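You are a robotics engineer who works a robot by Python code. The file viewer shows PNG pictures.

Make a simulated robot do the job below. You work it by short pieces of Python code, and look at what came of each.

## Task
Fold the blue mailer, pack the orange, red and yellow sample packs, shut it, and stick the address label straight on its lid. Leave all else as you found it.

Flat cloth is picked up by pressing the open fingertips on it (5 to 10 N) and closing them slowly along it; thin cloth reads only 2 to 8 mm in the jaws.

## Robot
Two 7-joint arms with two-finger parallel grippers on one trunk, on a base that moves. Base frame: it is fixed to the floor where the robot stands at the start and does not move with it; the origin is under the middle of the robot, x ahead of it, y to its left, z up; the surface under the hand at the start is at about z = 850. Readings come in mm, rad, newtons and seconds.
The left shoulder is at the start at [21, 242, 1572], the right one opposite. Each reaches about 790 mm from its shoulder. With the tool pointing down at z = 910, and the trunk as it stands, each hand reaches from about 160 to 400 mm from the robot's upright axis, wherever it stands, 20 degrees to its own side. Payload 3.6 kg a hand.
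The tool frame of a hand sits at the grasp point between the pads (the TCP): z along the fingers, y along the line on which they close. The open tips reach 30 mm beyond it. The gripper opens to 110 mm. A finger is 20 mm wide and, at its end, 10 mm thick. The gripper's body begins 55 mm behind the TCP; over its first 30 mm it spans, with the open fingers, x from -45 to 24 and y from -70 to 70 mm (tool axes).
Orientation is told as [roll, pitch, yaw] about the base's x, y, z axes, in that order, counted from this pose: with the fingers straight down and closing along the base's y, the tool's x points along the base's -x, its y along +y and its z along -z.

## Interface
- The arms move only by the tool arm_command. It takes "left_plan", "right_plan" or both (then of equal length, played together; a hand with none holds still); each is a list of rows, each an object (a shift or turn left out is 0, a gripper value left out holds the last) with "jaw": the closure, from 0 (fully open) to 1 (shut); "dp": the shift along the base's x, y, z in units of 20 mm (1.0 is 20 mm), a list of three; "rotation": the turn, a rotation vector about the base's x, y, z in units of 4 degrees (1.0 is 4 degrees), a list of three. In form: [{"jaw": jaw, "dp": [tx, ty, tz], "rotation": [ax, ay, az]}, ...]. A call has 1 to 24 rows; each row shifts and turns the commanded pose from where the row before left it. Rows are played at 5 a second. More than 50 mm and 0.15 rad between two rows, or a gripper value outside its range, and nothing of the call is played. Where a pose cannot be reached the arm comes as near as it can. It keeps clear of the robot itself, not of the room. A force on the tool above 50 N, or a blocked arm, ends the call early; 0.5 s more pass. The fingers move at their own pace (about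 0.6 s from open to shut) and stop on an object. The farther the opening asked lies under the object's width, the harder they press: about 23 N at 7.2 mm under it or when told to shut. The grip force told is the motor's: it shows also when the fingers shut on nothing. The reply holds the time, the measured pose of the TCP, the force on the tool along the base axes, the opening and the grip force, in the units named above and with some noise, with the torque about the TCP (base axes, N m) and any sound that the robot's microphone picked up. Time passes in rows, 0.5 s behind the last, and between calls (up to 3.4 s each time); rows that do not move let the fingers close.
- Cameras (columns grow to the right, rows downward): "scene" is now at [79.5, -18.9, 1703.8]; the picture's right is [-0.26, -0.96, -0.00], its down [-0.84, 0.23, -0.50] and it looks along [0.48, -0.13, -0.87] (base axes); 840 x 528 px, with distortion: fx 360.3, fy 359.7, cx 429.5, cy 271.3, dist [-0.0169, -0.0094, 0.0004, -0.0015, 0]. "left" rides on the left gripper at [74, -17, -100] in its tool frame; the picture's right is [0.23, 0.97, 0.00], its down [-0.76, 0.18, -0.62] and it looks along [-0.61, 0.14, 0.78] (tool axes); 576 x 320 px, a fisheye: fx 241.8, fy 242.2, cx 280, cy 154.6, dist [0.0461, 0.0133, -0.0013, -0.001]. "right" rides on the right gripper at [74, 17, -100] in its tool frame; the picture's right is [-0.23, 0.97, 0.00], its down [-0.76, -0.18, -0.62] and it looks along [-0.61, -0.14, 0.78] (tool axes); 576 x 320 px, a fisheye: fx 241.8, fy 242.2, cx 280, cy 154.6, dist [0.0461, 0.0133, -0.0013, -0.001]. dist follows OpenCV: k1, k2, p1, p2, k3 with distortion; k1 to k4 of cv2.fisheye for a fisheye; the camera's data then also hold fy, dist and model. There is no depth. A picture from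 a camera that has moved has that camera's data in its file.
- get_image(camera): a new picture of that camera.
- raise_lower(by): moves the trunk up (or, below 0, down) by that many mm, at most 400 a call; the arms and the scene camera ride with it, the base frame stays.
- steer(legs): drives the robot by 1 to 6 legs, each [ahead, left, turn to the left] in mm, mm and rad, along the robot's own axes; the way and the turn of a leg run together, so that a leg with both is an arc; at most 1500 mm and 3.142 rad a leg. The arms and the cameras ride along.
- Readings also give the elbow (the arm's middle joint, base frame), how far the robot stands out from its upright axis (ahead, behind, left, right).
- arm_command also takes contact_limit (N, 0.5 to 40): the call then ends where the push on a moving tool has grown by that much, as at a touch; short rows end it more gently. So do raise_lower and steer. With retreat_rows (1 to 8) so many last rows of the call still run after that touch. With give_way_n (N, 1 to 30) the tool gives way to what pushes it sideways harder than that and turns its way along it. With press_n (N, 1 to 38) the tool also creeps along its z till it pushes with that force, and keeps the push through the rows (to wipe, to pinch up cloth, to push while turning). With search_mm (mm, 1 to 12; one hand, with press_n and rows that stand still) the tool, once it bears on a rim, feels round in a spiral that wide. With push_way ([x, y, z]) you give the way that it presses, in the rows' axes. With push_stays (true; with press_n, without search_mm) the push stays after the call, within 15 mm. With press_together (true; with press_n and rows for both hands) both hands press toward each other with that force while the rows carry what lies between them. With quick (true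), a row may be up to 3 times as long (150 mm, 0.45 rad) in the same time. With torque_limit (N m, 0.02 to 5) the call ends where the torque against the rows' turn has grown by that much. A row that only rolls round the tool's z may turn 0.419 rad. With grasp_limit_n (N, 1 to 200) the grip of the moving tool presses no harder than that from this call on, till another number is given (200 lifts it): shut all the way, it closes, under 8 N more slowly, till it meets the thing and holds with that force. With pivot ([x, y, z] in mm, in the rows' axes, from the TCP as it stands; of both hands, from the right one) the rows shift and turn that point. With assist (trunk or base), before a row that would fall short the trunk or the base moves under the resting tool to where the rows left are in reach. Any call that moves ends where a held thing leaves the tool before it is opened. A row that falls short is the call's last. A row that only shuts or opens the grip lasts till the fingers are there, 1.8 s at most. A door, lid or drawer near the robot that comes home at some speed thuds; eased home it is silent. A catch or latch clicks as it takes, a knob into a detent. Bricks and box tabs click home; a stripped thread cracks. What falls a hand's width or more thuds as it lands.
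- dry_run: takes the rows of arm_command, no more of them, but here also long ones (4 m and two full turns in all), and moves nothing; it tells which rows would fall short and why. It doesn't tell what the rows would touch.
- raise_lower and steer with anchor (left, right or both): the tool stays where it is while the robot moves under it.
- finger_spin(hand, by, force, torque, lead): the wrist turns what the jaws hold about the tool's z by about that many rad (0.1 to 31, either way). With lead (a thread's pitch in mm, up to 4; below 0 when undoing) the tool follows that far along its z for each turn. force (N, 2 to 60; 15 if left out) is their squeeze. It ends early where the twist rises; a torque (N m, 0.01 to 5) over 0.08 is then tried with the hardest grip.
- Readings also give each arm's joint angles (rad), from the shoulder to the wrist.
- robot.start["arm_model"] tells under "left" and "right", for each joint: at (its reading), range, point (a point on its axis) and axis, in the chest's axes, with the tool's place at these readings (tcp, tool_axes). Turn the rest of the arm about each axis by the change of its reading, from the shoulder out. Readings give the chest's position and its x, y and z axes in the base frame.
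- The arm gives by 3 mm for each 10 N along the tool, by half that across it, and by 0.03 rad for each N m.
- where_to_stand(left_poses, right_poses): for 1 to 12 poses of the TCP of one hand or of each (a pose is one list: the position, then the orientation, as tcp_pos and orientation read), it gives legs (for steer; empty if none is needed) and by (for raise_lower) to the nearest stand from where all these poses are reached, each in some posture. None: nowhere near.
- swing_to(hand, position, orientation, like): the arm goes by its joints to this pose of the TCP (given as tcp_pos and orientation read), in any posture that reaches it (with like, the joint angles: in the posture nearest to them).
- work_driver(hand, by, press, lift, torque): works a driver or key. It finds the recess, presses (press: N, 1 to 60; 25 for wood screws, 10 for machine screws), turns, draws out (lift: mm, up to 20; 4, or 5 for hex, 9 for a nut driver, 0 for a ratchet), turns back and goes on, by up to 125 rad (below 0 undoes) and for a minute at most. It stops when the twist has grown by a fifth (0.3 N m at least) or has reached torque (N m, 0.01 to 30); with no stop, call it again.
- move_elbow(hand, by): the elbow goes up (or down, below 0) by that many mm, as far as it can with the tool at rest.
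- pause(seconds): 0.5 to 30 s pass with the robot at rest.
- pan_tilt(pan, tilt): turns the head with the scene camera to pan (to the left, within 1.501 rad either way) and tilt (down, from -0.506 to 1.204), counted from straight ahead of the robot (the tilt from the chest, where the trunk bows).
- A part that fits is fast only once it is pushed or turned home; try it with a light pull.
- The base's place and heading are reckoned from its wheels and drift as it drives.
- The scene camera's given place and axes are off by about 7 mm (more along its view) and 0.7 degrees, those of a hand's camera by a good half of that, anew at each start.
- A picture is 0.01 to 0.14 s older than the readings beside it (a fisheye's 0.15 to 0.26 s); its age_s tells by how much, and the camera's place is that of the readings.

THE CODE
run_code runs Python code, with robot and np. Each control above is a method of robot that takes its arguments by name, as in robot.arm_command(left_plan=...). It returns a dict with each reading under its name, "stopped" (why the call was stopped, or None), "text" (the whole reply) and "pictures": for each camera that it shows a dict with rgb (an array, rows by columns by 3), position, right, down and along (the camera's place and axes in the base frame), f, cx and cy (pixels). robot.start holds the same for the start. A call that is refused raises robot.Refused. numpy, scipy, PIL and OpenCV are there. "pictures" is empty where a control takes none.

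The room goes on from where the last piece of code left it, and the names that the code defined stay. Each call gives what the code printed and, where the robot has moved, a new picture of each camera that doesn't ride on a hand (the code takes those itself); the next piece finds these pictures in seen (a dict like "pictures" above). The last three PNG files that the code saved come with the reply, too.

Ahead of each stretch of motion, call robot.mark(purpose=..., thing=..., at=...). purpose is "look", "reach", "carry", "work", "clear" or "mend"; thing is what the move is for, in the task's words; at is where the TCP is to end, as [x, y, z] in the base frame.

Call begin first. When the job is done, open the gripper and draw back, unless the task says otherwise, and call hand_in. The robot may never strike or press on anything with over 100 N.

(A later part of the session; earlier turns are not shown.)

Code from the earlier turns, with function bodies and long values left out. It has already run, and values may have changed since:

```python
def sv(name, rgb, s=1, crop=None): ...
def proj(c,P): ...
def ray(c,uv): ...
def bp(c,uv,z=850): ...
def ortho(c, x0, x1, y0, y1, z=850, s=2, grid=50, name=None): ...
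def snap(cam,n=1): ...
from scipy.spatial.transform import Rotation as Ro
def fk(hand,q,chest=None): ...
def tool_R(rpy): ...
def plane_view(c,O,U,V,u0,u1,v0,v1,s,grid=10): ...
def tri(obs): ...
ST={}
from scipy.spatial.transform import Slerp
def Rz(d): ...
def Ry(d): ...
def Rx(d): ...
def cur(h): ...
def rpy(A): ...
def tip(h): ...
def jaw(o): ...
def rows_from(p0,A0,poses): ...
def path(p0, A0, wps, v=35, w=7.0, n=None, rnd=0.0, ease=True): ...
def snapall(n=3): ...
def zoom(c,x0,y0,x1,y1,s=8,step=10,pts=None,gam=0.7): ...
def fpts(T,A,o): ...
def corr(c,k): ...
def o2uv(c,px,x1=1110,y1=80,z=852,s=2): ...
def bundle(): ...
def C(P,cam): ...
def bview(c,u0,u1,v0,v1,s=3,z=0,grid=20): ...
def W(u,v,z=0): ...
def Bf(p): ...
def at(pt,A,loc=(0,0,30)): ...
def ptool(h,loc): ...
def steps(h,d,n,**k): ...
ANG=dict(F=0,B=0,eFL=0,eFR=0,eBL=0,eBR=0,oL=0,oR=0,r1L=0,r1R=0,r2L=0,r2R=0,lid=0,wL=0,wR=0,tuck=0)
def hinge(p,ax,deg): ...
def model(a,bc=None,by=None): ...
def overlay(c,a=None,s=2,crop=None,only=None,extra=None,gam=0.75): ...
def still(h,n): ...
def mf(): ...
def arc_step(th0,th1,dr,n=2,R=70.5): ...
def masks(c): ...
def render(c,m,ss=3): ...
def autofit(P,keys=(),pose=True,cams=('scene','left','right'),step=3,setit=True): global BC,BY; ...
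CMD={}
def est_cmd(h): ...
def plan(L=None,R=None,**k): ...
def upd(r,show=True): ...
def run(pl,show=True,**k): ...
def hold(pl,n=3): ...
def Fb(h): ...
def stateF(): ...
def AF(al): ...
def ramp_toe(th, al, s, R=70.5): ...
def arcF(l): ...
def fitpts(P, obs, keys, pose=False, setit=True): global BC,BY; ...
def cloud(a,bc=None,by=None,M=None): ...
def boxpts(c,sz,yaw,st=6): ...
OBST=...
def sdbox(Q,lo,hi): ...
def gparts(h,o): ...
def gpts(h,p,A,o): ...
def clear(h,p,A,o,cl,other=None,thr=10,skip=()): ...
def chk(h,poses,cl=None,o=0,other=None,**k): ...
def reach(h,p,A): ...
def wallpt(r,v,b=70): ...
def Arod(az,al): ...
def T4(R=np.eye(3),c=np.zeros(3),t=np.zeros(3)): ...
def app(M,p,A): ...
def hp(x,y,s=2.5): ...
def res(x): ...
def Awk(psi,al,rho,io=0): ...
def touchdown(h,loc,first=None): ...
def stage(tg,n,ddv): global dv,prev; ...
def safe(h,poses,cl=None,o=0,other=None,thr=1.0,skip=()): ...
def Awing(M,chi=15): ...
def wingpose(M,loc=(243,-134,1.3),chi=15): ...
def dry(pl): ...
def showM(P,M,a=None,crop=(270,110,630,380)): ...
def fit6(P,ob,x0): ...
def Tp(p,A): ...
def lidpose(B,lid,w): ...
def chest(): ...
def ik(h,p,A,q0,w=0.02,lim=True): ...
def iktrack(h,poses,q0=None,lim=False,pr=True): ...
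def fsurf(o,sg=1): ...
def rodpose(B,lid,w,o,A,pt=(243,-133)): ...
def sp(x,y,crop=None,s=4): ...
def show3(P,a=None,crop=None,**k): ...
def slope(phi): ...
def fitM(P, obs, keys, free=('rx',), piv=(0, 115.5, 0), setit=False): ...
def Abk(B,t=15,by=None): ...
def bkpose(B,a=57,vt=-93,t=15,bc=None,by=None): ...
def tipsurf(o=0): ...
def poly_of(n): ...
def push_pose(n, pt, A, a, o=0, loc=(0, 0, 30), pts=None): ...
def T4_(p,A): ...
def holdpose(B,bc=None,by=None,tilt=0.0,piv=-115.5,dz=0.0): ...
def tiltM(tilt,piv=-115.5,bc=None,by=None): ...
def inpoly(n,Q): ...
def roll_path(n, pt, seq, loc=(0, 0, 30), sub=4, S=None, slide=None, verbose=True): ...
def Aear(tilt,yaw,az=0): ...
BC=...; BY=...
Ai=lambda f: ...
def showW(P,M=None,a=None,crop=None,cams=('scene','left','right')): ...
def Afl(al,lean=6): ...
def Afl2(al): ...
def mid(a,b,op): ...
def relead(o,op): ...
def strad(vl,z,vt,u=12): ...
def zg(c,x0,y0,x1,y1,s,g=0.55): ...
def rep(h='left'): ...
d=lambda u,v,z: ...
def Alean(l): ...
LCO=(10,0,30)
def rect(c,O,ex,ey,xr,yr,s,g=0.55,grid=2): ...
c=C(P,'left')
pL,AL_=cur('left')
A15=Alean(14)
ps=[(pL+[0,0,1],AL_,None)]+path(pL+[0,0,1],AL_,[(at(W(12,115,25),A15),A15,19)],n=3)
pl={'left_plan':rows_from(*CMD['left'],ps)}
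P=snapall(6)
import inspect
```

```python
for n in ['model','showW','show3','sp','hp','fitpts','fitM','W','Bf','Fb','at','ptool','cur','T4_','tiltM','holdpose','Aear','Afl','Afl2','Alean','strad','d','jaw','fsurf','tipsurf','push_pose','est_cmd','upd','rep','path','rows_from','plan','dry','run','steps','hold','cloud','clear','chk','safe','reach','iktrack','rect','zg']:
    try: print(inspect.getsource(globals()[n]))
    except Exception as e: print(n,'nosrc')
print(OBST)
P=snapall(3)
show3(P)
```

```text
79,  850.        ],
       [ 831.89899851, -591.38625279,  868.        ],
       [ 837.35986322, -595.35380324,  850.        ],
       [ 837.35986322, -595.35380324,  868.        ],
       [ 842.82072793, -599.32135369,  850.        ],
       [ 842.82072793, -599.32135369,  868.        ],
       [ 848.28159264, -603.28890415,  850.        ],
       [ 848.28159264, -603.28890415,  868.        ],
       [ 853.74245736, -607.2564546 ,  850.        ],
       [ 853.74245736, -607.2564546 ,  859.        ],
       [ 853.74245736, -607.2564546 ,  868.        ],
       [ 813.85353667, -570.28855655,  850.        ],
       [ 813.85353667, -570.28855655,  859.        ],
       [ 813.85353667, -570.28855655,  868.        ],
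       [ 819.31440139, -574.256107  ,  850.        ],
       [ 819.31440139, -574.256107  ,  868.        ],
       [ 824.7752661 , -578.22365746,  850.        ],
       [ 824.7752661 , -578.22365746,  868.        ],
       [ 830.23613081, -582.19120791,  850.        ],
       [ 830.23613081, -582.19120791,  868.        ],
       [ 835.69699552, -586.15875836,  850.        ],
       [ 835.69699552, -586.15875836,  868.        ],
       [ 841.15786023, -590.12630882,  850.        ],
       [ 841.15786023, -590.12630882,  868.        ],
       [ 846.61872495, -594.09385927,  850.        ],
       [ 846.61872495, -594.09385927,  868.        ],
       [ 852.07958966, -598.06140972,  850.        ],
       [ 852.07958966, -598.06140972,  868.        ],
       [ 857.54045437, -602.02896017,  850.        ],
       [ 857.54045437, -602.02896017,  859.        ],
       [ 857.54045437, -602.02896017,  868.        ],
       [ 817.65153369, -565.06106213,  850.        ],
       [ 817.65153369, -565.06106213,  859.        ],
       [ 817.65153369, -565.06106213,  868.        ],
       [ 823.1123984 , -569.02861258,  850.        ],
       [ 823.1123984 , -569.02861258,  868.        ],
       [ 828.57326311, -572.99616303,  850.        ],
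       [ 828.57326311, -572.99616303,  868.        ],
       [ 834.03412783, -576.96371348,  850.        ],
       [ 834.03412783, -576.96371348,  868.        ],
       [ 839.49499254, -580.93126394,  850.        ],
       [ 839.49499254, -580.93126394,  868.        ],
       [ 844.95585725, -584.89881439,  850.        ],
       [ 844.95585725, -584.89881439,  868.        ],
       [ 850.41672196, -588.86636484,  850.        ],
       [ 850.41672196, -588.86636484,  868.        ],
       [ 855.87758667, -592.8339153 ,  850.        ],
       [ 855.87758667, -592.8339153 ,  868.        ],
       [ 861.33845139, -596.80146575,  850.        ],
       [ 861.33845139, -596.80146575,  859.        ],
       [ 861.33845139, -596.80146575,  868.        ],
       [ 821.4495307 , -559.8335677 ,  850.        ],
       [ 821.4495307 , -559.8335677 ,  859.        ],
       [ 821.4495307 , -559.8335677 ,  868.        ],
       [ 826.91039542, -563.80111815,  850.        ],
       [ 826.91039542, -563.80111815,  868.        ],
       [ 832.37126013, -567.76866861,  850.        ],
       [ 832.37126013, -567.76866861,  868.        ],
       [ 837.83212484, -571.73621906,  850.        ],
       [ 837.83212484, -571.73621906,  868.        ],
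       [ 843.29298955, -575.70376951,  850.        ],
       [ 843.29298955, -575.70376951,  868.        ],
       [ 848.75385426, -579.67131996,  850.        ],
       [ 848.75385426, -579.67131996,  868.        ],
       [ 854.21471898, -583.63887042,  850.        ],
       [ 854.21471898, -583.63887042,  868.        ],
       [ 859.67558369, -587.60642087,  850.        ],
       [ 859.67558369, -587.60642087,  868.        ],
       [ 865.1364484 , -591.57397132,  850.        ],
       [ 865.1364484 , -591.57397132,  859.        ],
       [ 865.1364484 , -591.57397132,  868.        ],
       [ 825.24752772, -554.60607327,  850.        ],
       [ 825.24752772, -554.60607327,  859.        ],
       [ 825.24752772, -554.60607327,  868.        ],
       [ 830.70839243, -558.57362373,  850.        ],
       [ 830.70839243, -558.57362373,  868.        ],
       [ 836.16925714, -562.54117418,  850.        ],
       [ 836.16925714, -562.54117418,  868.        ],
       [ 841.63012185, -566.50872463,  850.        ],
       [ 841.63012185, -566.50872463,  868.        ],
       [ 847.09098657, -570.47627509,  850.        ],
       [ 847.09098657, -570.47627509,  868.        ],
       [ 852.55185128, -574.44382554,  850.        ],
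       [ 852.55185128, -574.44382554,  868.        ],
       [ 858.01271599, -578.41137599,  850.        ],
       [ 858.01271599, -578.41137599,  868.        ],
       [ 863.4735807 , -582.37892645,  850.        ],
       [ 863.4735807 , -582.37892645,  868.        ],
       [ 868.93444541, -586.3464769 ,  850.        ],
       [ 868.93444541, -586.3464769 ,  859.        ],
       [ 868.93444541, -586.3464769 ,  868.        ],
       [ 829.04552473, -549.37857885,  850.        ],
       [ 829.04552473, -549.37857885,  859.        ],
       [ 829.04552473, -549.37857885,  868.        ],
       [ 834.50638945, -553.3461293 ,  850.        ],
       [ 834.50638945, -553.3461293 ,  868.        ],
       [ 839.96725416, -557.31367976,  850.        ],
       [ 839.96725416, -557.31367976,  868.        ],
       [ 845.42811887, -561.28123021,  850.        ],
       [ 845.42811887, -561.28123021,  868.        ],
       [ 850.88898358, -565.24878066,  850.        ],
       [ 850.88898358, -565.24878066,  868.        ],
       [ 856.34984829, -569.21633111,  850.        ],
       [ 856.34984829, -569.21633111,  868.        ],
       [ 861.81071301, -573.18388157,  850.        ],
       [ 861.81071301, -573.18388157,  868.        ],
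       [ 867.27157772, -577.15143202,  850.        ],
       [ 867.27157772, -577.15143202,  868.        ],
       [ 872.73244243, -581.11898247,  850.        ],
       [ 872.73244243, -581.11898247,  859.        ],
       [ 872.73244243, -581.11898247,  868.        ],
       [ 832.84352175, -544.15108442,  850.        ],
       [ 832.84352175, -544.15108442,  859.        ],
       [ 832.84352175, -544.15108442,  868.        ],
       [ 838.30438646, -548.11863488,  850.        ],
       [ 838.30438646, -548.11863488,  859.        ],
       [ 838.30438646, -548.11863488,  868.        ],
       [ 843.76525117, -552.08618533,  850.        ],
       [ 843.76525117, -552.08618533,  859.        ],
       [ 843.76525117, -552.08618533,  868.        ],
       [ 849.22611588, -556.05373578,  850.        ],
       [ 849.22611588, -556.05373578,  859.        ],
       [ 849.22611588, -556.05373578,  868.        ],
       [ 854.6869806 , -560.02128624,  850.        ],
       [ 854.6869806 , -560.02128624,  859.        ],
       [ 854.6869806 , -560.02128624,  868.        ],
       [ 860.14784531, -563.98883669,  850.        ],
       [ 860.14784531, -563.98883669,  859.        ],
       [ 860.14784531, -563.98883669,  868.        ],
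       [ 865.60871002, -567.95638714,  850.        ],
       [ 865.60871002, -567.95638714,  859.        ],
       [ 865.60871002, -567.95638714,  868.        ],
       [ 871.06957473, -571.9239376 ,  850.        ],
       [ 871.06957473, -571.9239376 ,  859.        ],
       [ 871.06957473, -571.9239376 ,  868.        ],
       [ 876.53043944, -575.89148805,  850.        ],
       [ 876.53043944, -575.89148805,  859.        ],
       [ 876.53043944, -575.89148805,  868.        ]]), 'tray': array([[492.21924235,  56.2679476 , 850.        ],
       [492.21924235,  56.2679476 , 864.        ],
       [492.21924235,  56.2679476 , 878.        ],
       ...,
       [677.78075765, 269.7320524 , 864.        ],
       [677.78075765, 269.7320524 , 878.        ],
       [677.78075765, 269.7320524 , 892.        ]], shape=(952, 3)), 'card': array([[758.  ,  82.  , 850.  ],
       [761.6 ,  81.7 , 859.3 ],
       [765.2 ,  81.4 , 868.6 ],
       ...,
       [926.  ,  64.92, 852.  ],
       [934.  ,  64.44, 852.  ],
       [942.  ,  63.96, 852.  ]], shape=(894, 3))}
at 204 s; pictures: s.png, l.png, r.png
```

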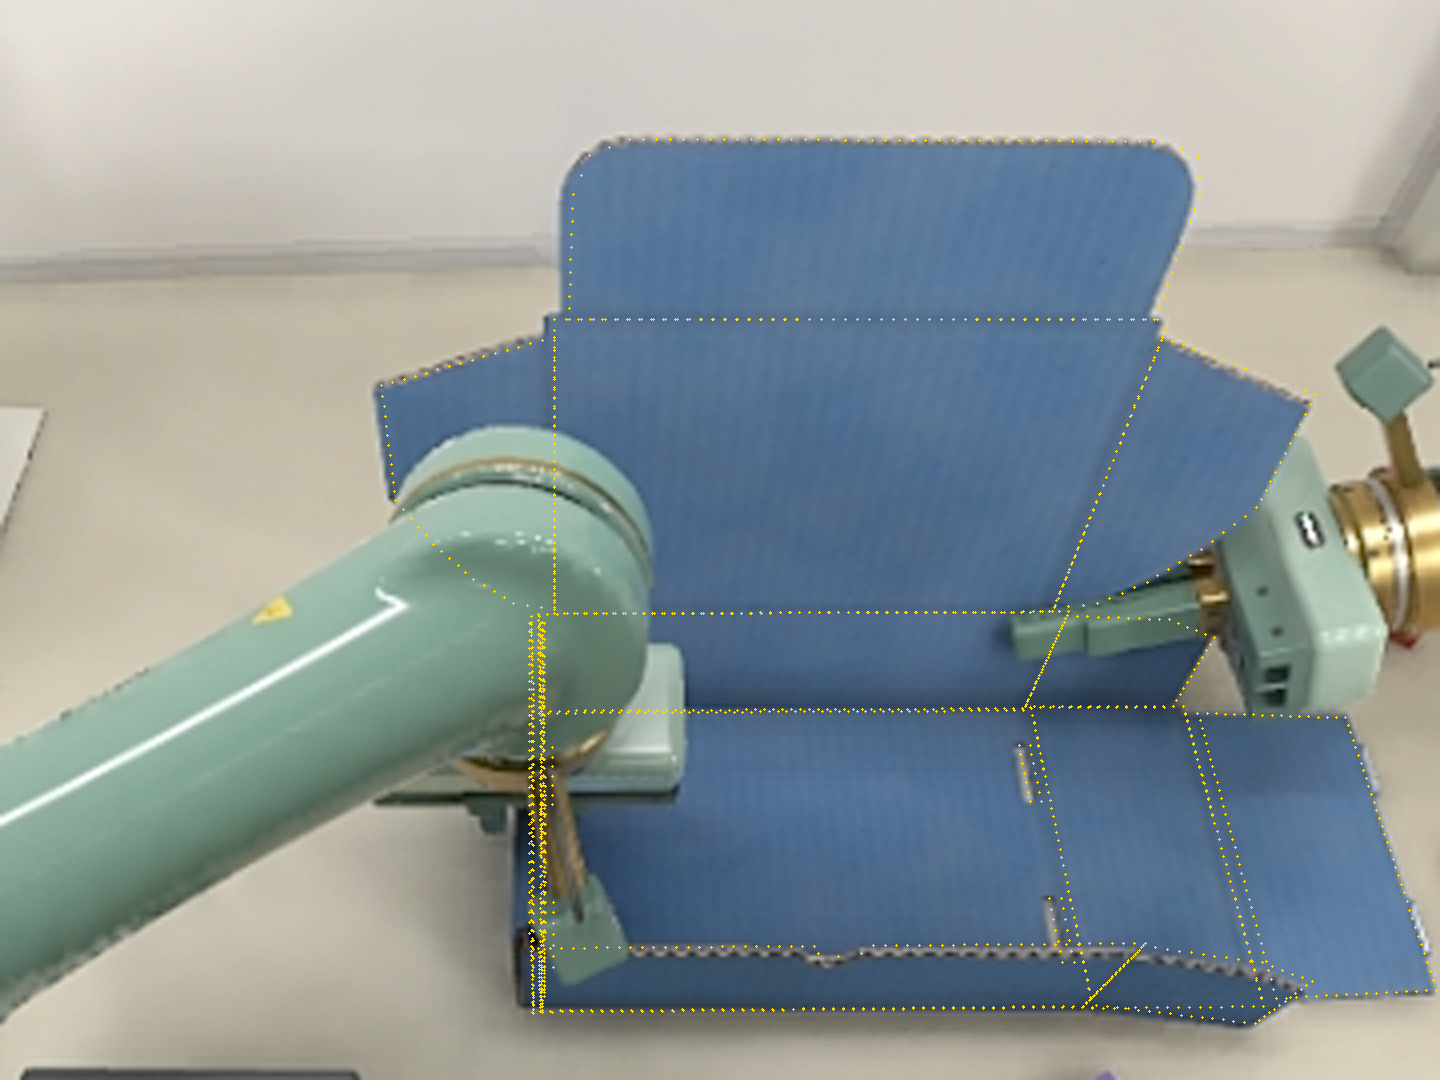

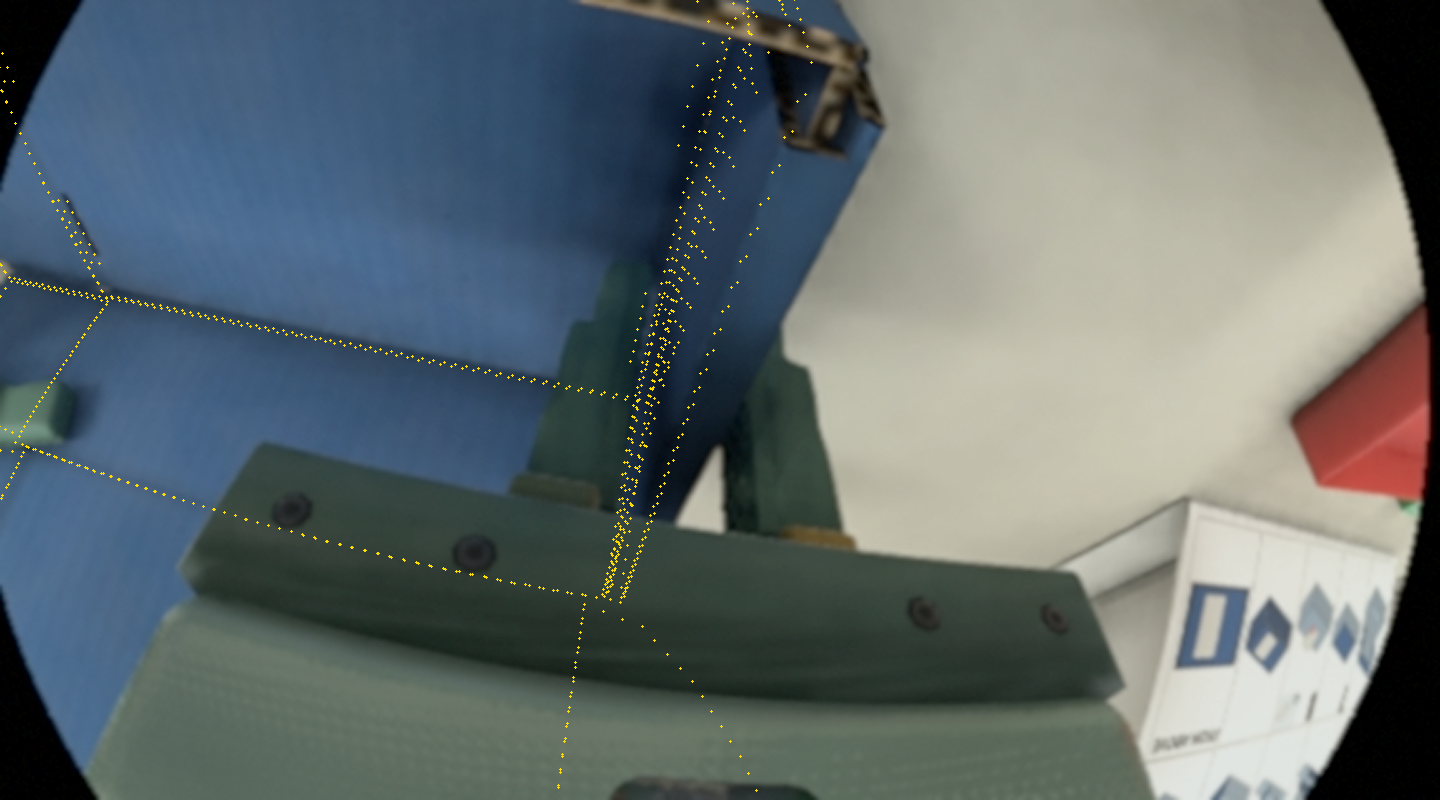

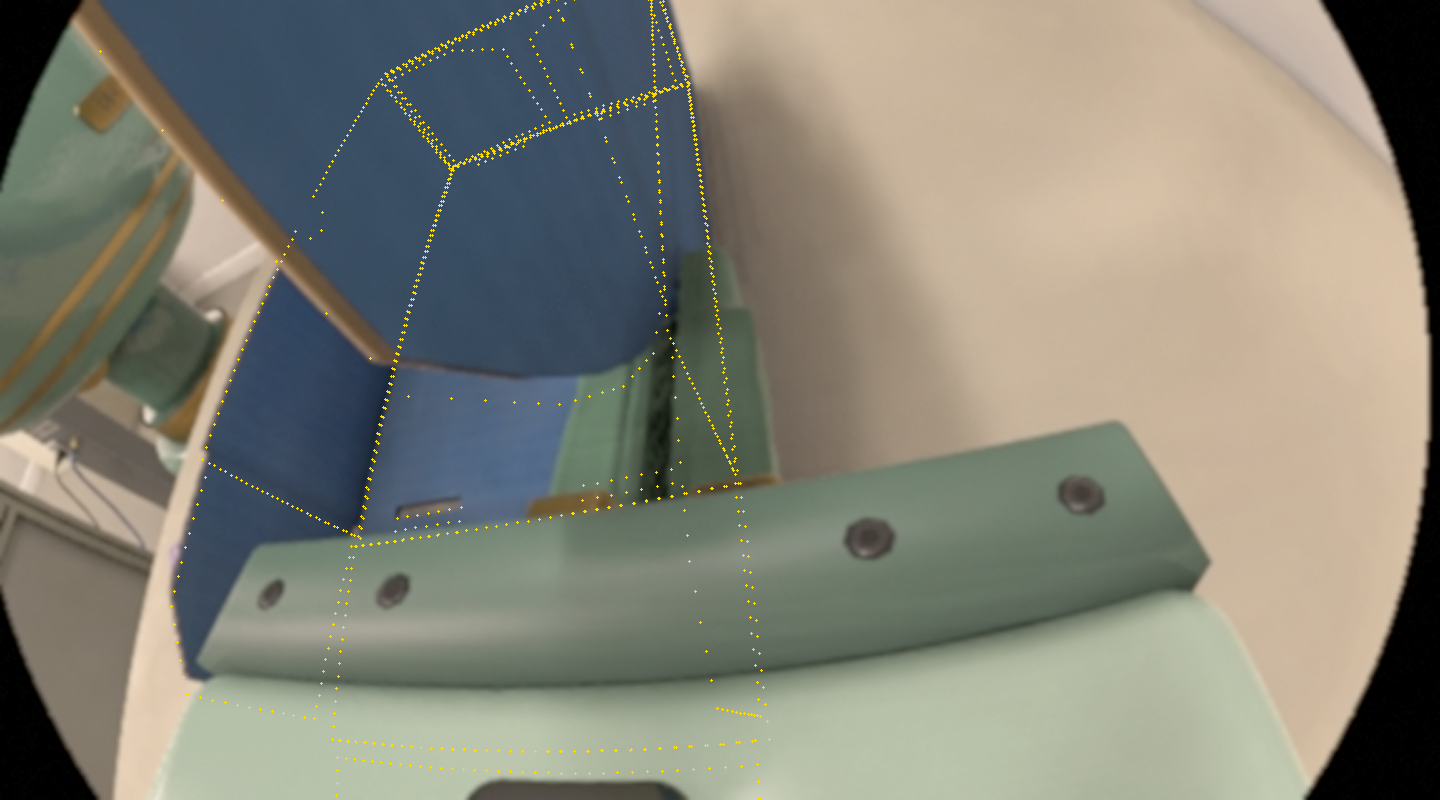

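```python
BC=np.array([679.5,-306.5,850.3])
print('L tip',Bf(ptool('left',(0,0,30))).round(1),'R tip',Bf(ptool('right',(0,0,30))).round(1))
BC0=BC.copy(); BC=BC0+[0,70,0]
def AearR(tilt,yaw,az=0): return Aear(-tilt,-yaw,-az)
es=np.linspace(0,163,12)
seqB=[({'eBR':e},AearR(50-15*e/163,25*e/163,15+30*e/163)) for e in es]
pB=roll_path('eBR',(111,-169),seqB)
Lp=(CMD['left'][0]+[0,70,0],CMD['left'][1])
for p,A,o,aa,q,c in pB:
    print(round(aa['eBR']),clear('right',p,A,0,cloud(aa),other=('left',Lp[0],Lp[1],9),thr=10,skip=(('fin','eBR'),)),round(reach('right',p,A)))
qs=iktrack('right',[pB[0],pB[5],pB[-1]])
BC=BC0.copy()
print(ST['right_joint angles'],ST['left_joint angles'])
```

```text
L tip [ 11.3 113.   20.6] R tip [ 78.9 -94.   59.1]
{'eBR': 0} tip [  92. -169.   38.] q [ 127. -180.] c [10.  3.  8.]
{'eBR': 15} tip [  74. -168.   38.] q [ 119. -181.] c [10. -3. 13.]
{'eBR': 30} tip [  60. -164.   38.] q [ 118. -159.] c [10. 10. 30.]
{'eBR': 44} tip [  49. -158.   39.] q [ 118. -159.] c [10. 10. 30.]
{'eBR': 59} tip [  40. -149.   39.] q [ 118. -159.] c [10. 10. 30.]
{'eBR': 74} tip [  33. -138.   39.] q [ 118. -159.] c [10. 10. 30.]
{'eBR': 89} tip [  30. -126.   39.] q [ 118. -159.] c [10. 10. 30.]
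{'eBR': 104} tip [  30. -114.   39.] q [ 118. -159.] c [10. 10. 30.]
{'eBR': 119} tip [  32. -103.   39.] q [ 118. -159.] c [10. 10. 30.]
{'eBR': 133} tip [ 38. -92.  39.] q [ 118. -159.] c [10. 10. 30.]
{'eBR': 148} tip [ 46. -84.  39.] q [ 117. -158.] c [ 9. 10. 30.]
{'eBR': 163} tip [ 54. -79.  39.] q [ 113. -140.] c [-10.  10.  30.]
0 ['f+/eBR 1', 'f-/eBR 1', 't+/eBR 8', 't-/eBR 8'] 455
15 ['f+/eBR 1', 'f-/eBR 1', 't+/eBR 8', 't-/eBR 8'] 432
30 ['f+/eBR 1', 'f-/eBR 2', 't+/eBR 9', 't-/eBR 9'] 412
44 ['f+/eBR 2', 'f-/eBR 3'] 393
59 ['f+/eBR 2', 'f-/eBR 4'] 376
74 ['f+/eBR 2', 'f-/eBR 5'] 362
89 ['f+/eBR 2', 'f-/eBR 6'] 351
104 ['f+/eBR 2', 'f-/eBR 7'] 343
119 ['f+/eBR 2', 'f-/eBR 8'] 340
133 ['f+/eBR 2', 'f-/eBR 9'] 340
148 ['f+/eBR 1', 'f-/eBR 9', 'body/wR 9'] 343
163 ['body/lid 9', 'f+/eBR 2', 'f-/eBR 10', 'body/wR 2'] 347
[ 0.07  0.51  0.2   1.63  1.82 -1.66  0.85] 0.0 0.0 [ 440. -585. 1015.]
[-0.16  0.32  0.24  2.05  1.43 -1.63  1.41] 0.0 0.0 [ 362. -552.  992.]
[-0.02  0.01  0.12  2.11  0.94 -1.82  2.02] 0.0 0.0 [ 375. -445.  971.]
[0.201, 0.667, -0.023, 1.237, 2.491, -1.782, 2.068] [0.855, -0.038, -1.285, 1.445, 1.168, -1.932, 1.663]
at 204 s; pictures: none, as the robot has not moved
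```

```python
pL,AL=CMD['left']; pR,AR=CMD['right']
print(CMD['left'][0],cur('left')[0],CMD['right'][0],cur('right')[0],ST['right_contact_force'],ST['left_contact_force'])
BC1=BC0+[0,70,0]
BC=BC1.copy()
A0=pB[0][1]
Amid=Slerp([0,1],Ro.from_matrix([AR,A0]))([0.45])[0].as_matrix()
pre=(at(W(104,-176,40),A0),A0,0)
wR=[(pR-AR[:,2]*22,AR,None),(at(W(98,-208,56),Amid),Amid,0),pre]
BC=BC0.copy()
Lposes=path(pL,AL,[(pL+[0,70,0.4],AL,None)],n=6)
R1=path(pR,AR,[wR[0]],n=6)
R2=path(R1[-1][0],R1[-1][1],wR[1:],v=25,w=8,rnd=10)
Rposes=R1+R2; Lposes=Lposes+[Lposes[-1]]*len(R2)
cls=[cloud(ANG,BC0+(l[0]-pL),BY) for l in Lposes]
print(len(Rposes)); safe('right',Rposes,cls,o=24,thr=6)
safe('left',Lposes,cls,o=9,thr=6,skip=[(a,b) for a in('f+','f-','t+','t-') for b in('oL','iL','rL','eFL','eBL')])
plS={'left_plan':rows_from(pL,AL,Lposes),'right_plan':rows_from(pR,AR,Rposes)}
dry(plS); iktrack('right',Rposes[5::3])
```

```text
[ 683.3 -193.4  900.1] [ 683.3 -193.4  900.1] [ 759.92730812 -427.76979594  918.19067455] [ 759.5 -428.6  918.7] [0.3, 0.1, 0.8] [0.4, 0.3, 0.5]
19
19 rows: every row is in reach
[ 0.21  0.7  -0.02  1.2   2.55 -1.84  2.07] 0.0 0.0 [ 484. -619. 1052.]
[ 0.24  0.69  0.03  1.21  2.44 -1.89  1.84] 0.0 0.0 [ 491. -616. 1053.]
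[ 0.24  0.67  0.1   1.25  2.28 -1.9   1.54] 0.0 0.0 [ 491. -611. 1050.]
[ 0.19  0.59  0.18  1.41  2.06 -1.85  1.25] 0.0 0.0 [ 475. -596. 1032.]
[ 0.13  0.49  0.24  1.55  1.85 -1.77  0.92] 0.0 0.0 [ 456. -575. 1014.]
at 204 s; pictures: scene
```

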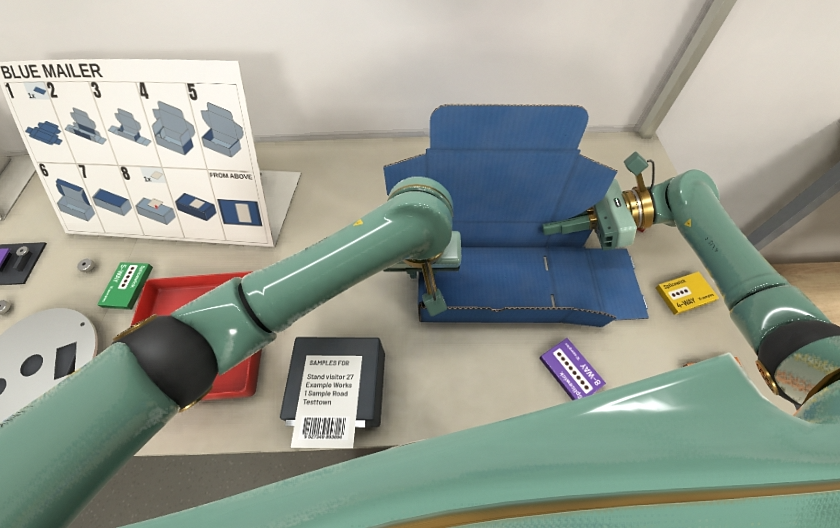

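```python
robot.mark(purpose='reach',thing='blue mailer left wall (hold)',at=pL.tolist())
r=run({'left_plan':[{'jaw':1.0},{},{},{'jaw':1.0},{},{}],'right_plan':[{},{},{},{'jaw':jaw(24)},{},{}]})
print(ST['left_opening'],ST['right_opening'])
if not r['bad'] and ST['right_opening']>15 and 6<ST['left_opening']<14:
    robot.mark(purpose='carry',thing='blue mailer (slide left to make room for its right side)',at=(pL+[0,70,0]).tolist())
    r=run(hold(plS,1))
    BC=BC1.copy()
    P=snapall(3); show3(P)
```

```text
t=205.8 stopped=None
 l p=[681.4, -192.5, 899.5] o=[-0.1, -13.2, 0.3] F=[-0.01, -0.66, 0.68] M=[-0.04, 0.02, -0.02] open=9.0 gf=22.9 elbow=[477.3, 48.2, 1071.0]
 r p=[759.7, -429.1, 918.2] o=[-12.1, 71.6, -101.5] F=[0.02, 0.44, 0.07] M=[0.02, -0.02, -0.02] open=23.4 gf=0.1 elbow=[482.1, -610.1, 1045.2] []
9.0 23.4
t=210.3 stopped=None
 l p=[681.5, -121.9, 899.6] o=[-0.1, -13.2, 0.3] F=[-1.8, 0.4, 2.1] M=[-0.02, -0.04, -0.08] open=9.0 gf=23.1 elbow=[459.9, 106.2, 1067.4]
 r p=[776.6, -432.8, 910.4] o=[50.0, -0.4, -14.9] F=[0.3, 0.2, -0.2] M=[0.01, 0.0, -0.06] open=0.0 gf=18.2 elbow=[451.3, -566.4, 1006.0] []
at 210 s; pictures: scene, s.png, l.png, r.png
```

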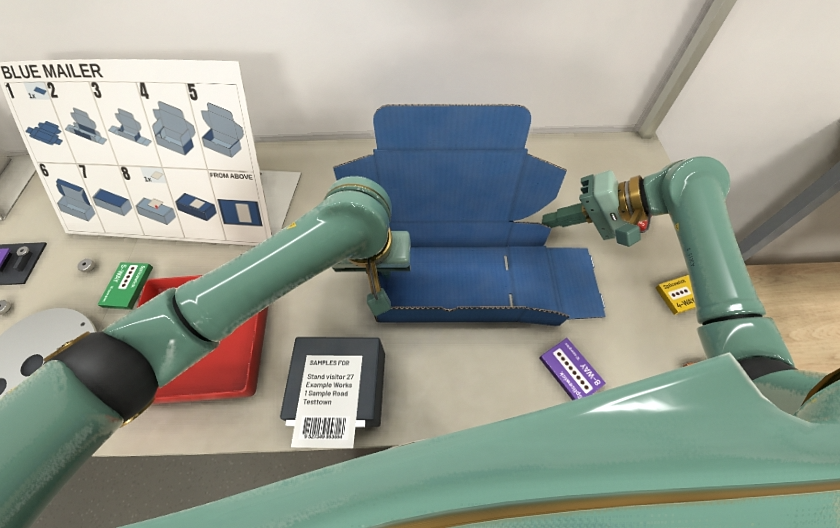

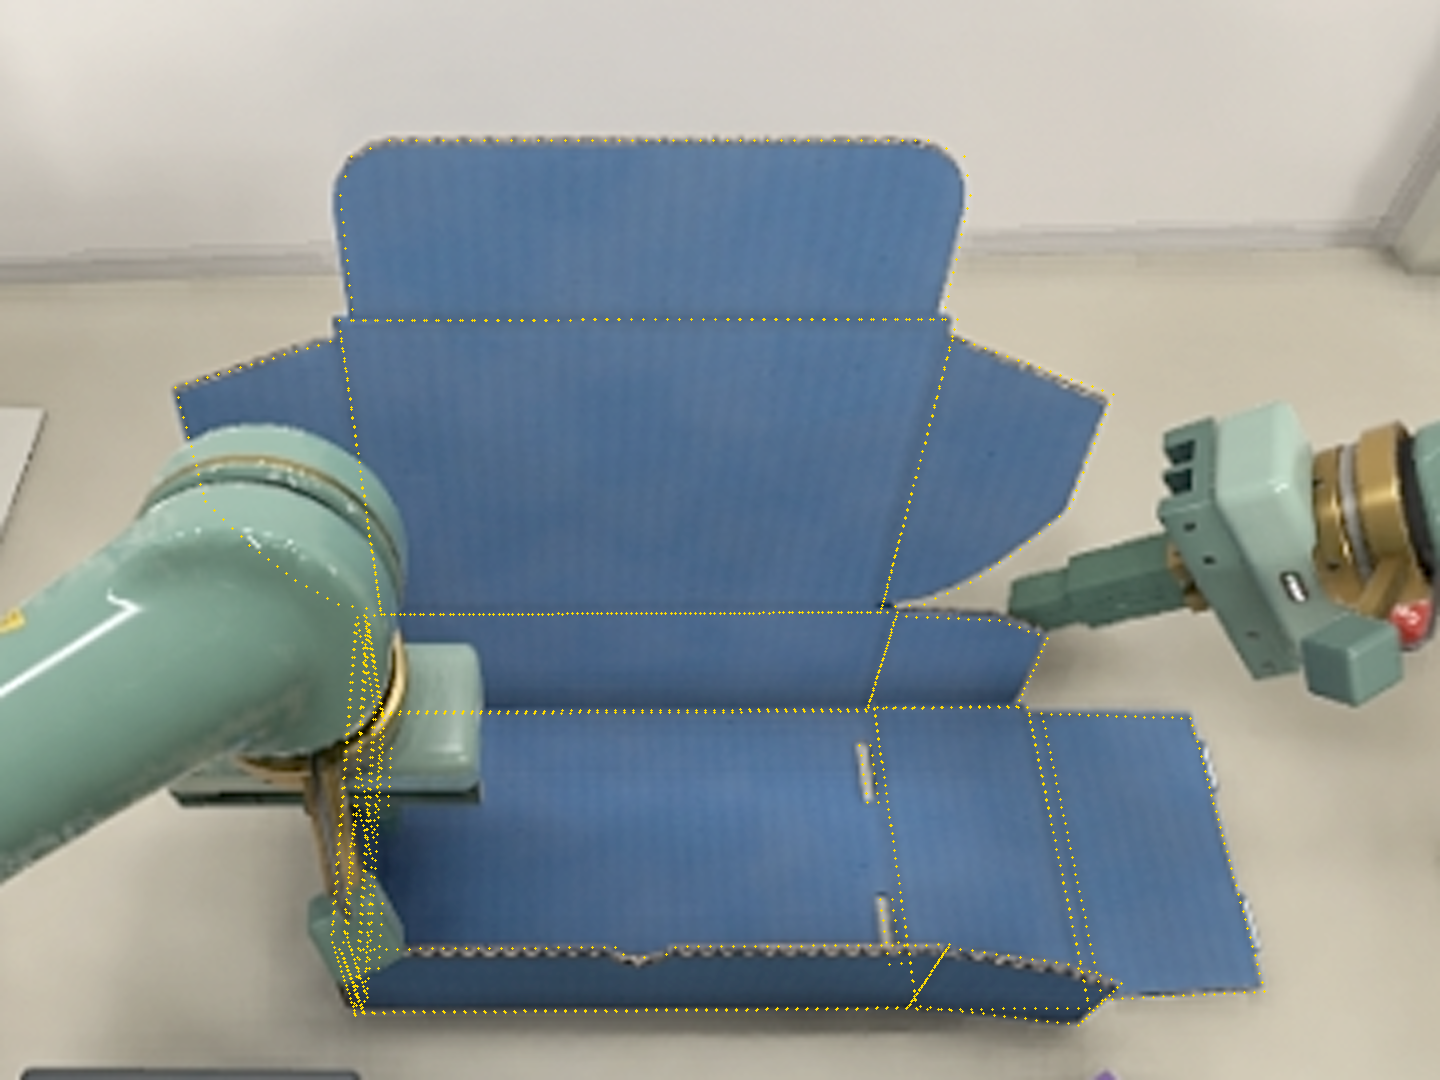

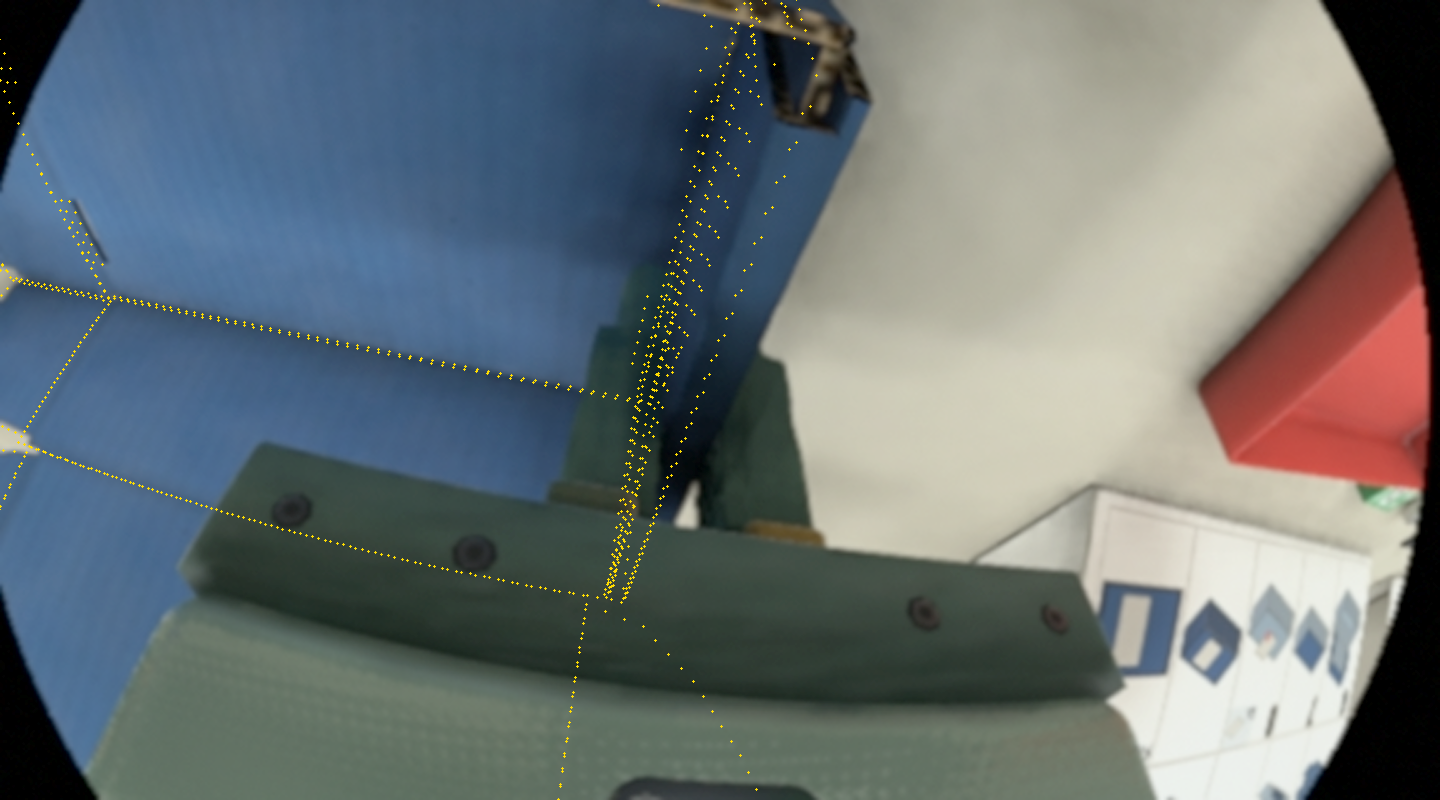

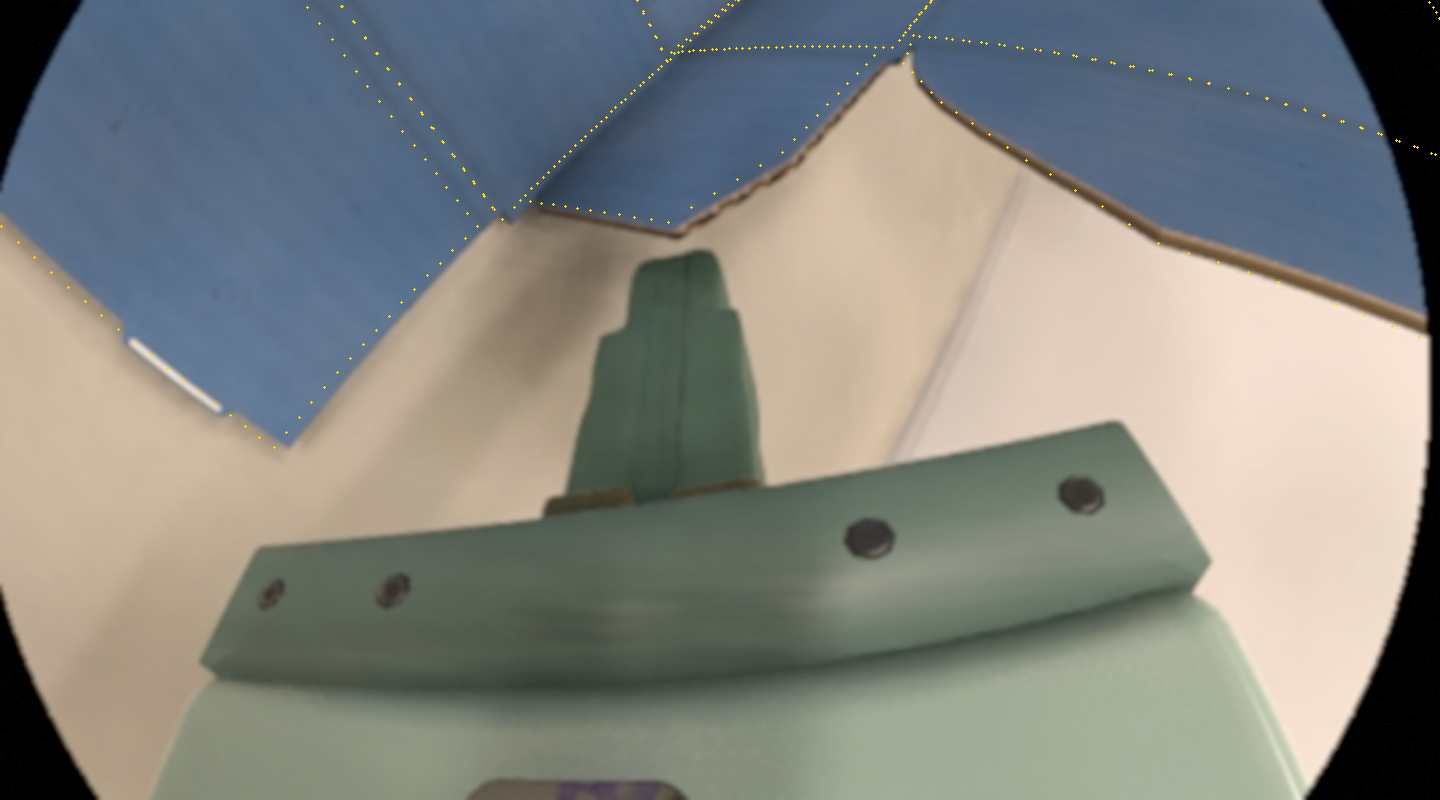

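```python
obs=[('right',hp(678,235),'eBR',(127,-181)),('right',hp(538,210),'eBR',(77,-181)),('right',hp(797,163),'eBR',(139,-157)),('right',hp(288,447),'iR',(68,-262)),
('scene',sp(1190,717),'iR',(68,-262)),('scene',sp(1262,989),'iR',(-68,-262)),('scene',sp(1118,988),'eFR',(-127,-181)),('scene',sp(1078,1025),'eFR',(-77,-181)),
('scene',sp(1047,637),'eBR',(127,-181)),('scene',sp(638,962),'F',(-134,0)),('scene',sp(335,317),'lid',(289,105)),('scene',sp(949,317),'lid',(289,-105)),('scene',sp(1107,403),'wR',(262,-166)),('scene',sp(175,387),'wL',(262,166))]
fitpts(P,obs,['eBR','eFR','lid','wR','F'],pose=True)
print('L tip',Bf(ptool('left',(0,0,30))).round(1),'R tip',Bf(ptool('right',(0,0,30))).round(1))
es=np.linspace(0,163,14)
seqB=[({'eBR':e},AearR(50-15*e/163,25*e/163,15+30*e/163)) for e in es]
pB=roll_path('eBR',(111,-169),seqB)
posesB=[(p,A,0) for p,A,*_ in pB]
app=path(*CMD['right'],[posesB[0]],v=8)
plB1={'right_plan':rows_from(*CMD['right'],app+posesB[1:5])}
plB1['left_plan']=[{'dp':[0,0,-0.1]}]+[{} for _ in plB1['right_plan'][1:]]
print([round(np.linalg.norm(r['dp'])*20,1) for r in plB1['right_plan']]); dry(plB1)
dry({'right_plan':rows_from(*CMD['right'],app+posesB[1:])})
```

```text
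fit [ 681.1 -235.2  850.3] 0.56 {'eBR': -1.3, 'eFR': -8.8, 'lid': -2.8, 'wR': 12.2, 'F': 84.5} [ 1.6 -0.1 -1.5 -0.2 -2.1  0.1 -0.5 -0.2 -1.2 -0.8 -0.6 -0.8  0.1  0.1
 -0.8 -0.1 -1.3 -2.   0.8 -0.1 -0.3  0.4  0.6 -0.4  0.5 -0.  -1.1 -0.5]
L tip [  8.3 113.2  20.1] R tip [  99.8 -176.4   40.8]
{'eBR': 0} tip [  92. -169.   38.] q [ 127. -180.] c [10.  3.  8.]
{'eBR': 13} tip [  77. -169.   38.] q [ 123. -180.] c [10.  0. 11.]
{'eBR': 25} tip [  64. -166.   38.] q [ 116. -162.] c [10.  8. 29.]
{'eBR': 38} tip [  54. -161.   39.] q [ 118. -159.] c [10. 10. 30.]
{'eBR': 50} tip [  45. -155.   39.] q [ 118. -159.] c [10. 10. 30.]
{'eBR': 63} tip [  38. -147.   39.] q [ 118. -159.] c [10. 10. 30.]
{'eBR': 75} tip [  33. -137.   39.] q [ 118. -159.] c [10. 10. 30.]
{'eBR': 88} tip [  30. -127.   39.] q [ 118. -159.] c [10. 10. 30.]
{'eBR': 100} tip [  29. -117.   39.] q [ 118. -159.] c [10. 10. 30.]
{'eBR': 113} tip [  31. -107.   39.] q [ 118. -159.] c [10. 10. 30.]
{'eBR': 125} tip [ 35. -98.  39.] q [ 118. -159.] c [10. 10. 30.]
{'eBR': 138} tip [ 40. -90.  39.] q [ 118. -159.] c [10. 10. 30.]
{'eBR': 150} tip [ 47. -83.  39.] q [ 117. -157.] c [ 7. 10. 30.]
{'eBR': 163} tip [ 54. -79.  39.] q [ 113. -140.] c [-10.  10.  30.]
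[np.float64(6.2), np.float64(6.2), np.float64(15.5), np.float64(14.5), np.float64(11.9), np.float64(11.8)]
6 rows: every row is in reach
15 rows: every row is in reach
at 210 s; pictures: scene
```

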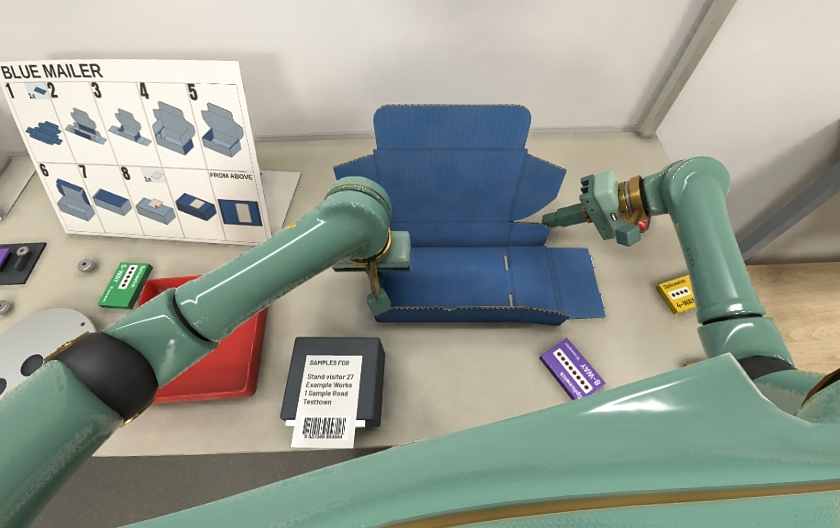

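```python
robot.mark(purpose='work',thing='blue mailer right back ear',at=posesB[-1][0].tolist())
r=run(hold(plB1,1))
a=dict(ANG); a['eBR']=50
P=snapall(3); showW(P,a=a,cams=('scene','right'))
```

```text
t=211.8 stopped=None
 l p=[681.8, -122.0, 899.6] o=[-0.1, -13.3, 0.1] F=[0.9, -0.3, 5.1] M=[-0.05, -0.26, -0.19] open=9.0 gf=22.6 elbow=[462.4, 107.3, 1066.4]
 r p=[720.2, -407.9, 910.0] o=[44.9, 5.6, -29.8] F=[0.2, 0.0, -1.4] M=[-0.02, 0.01, -0.02] open=0.0 gf=18.0 elbow=[378.5, -562.2, 994.3] []
at 212 s; pictures: scene, s.png, r.png
```

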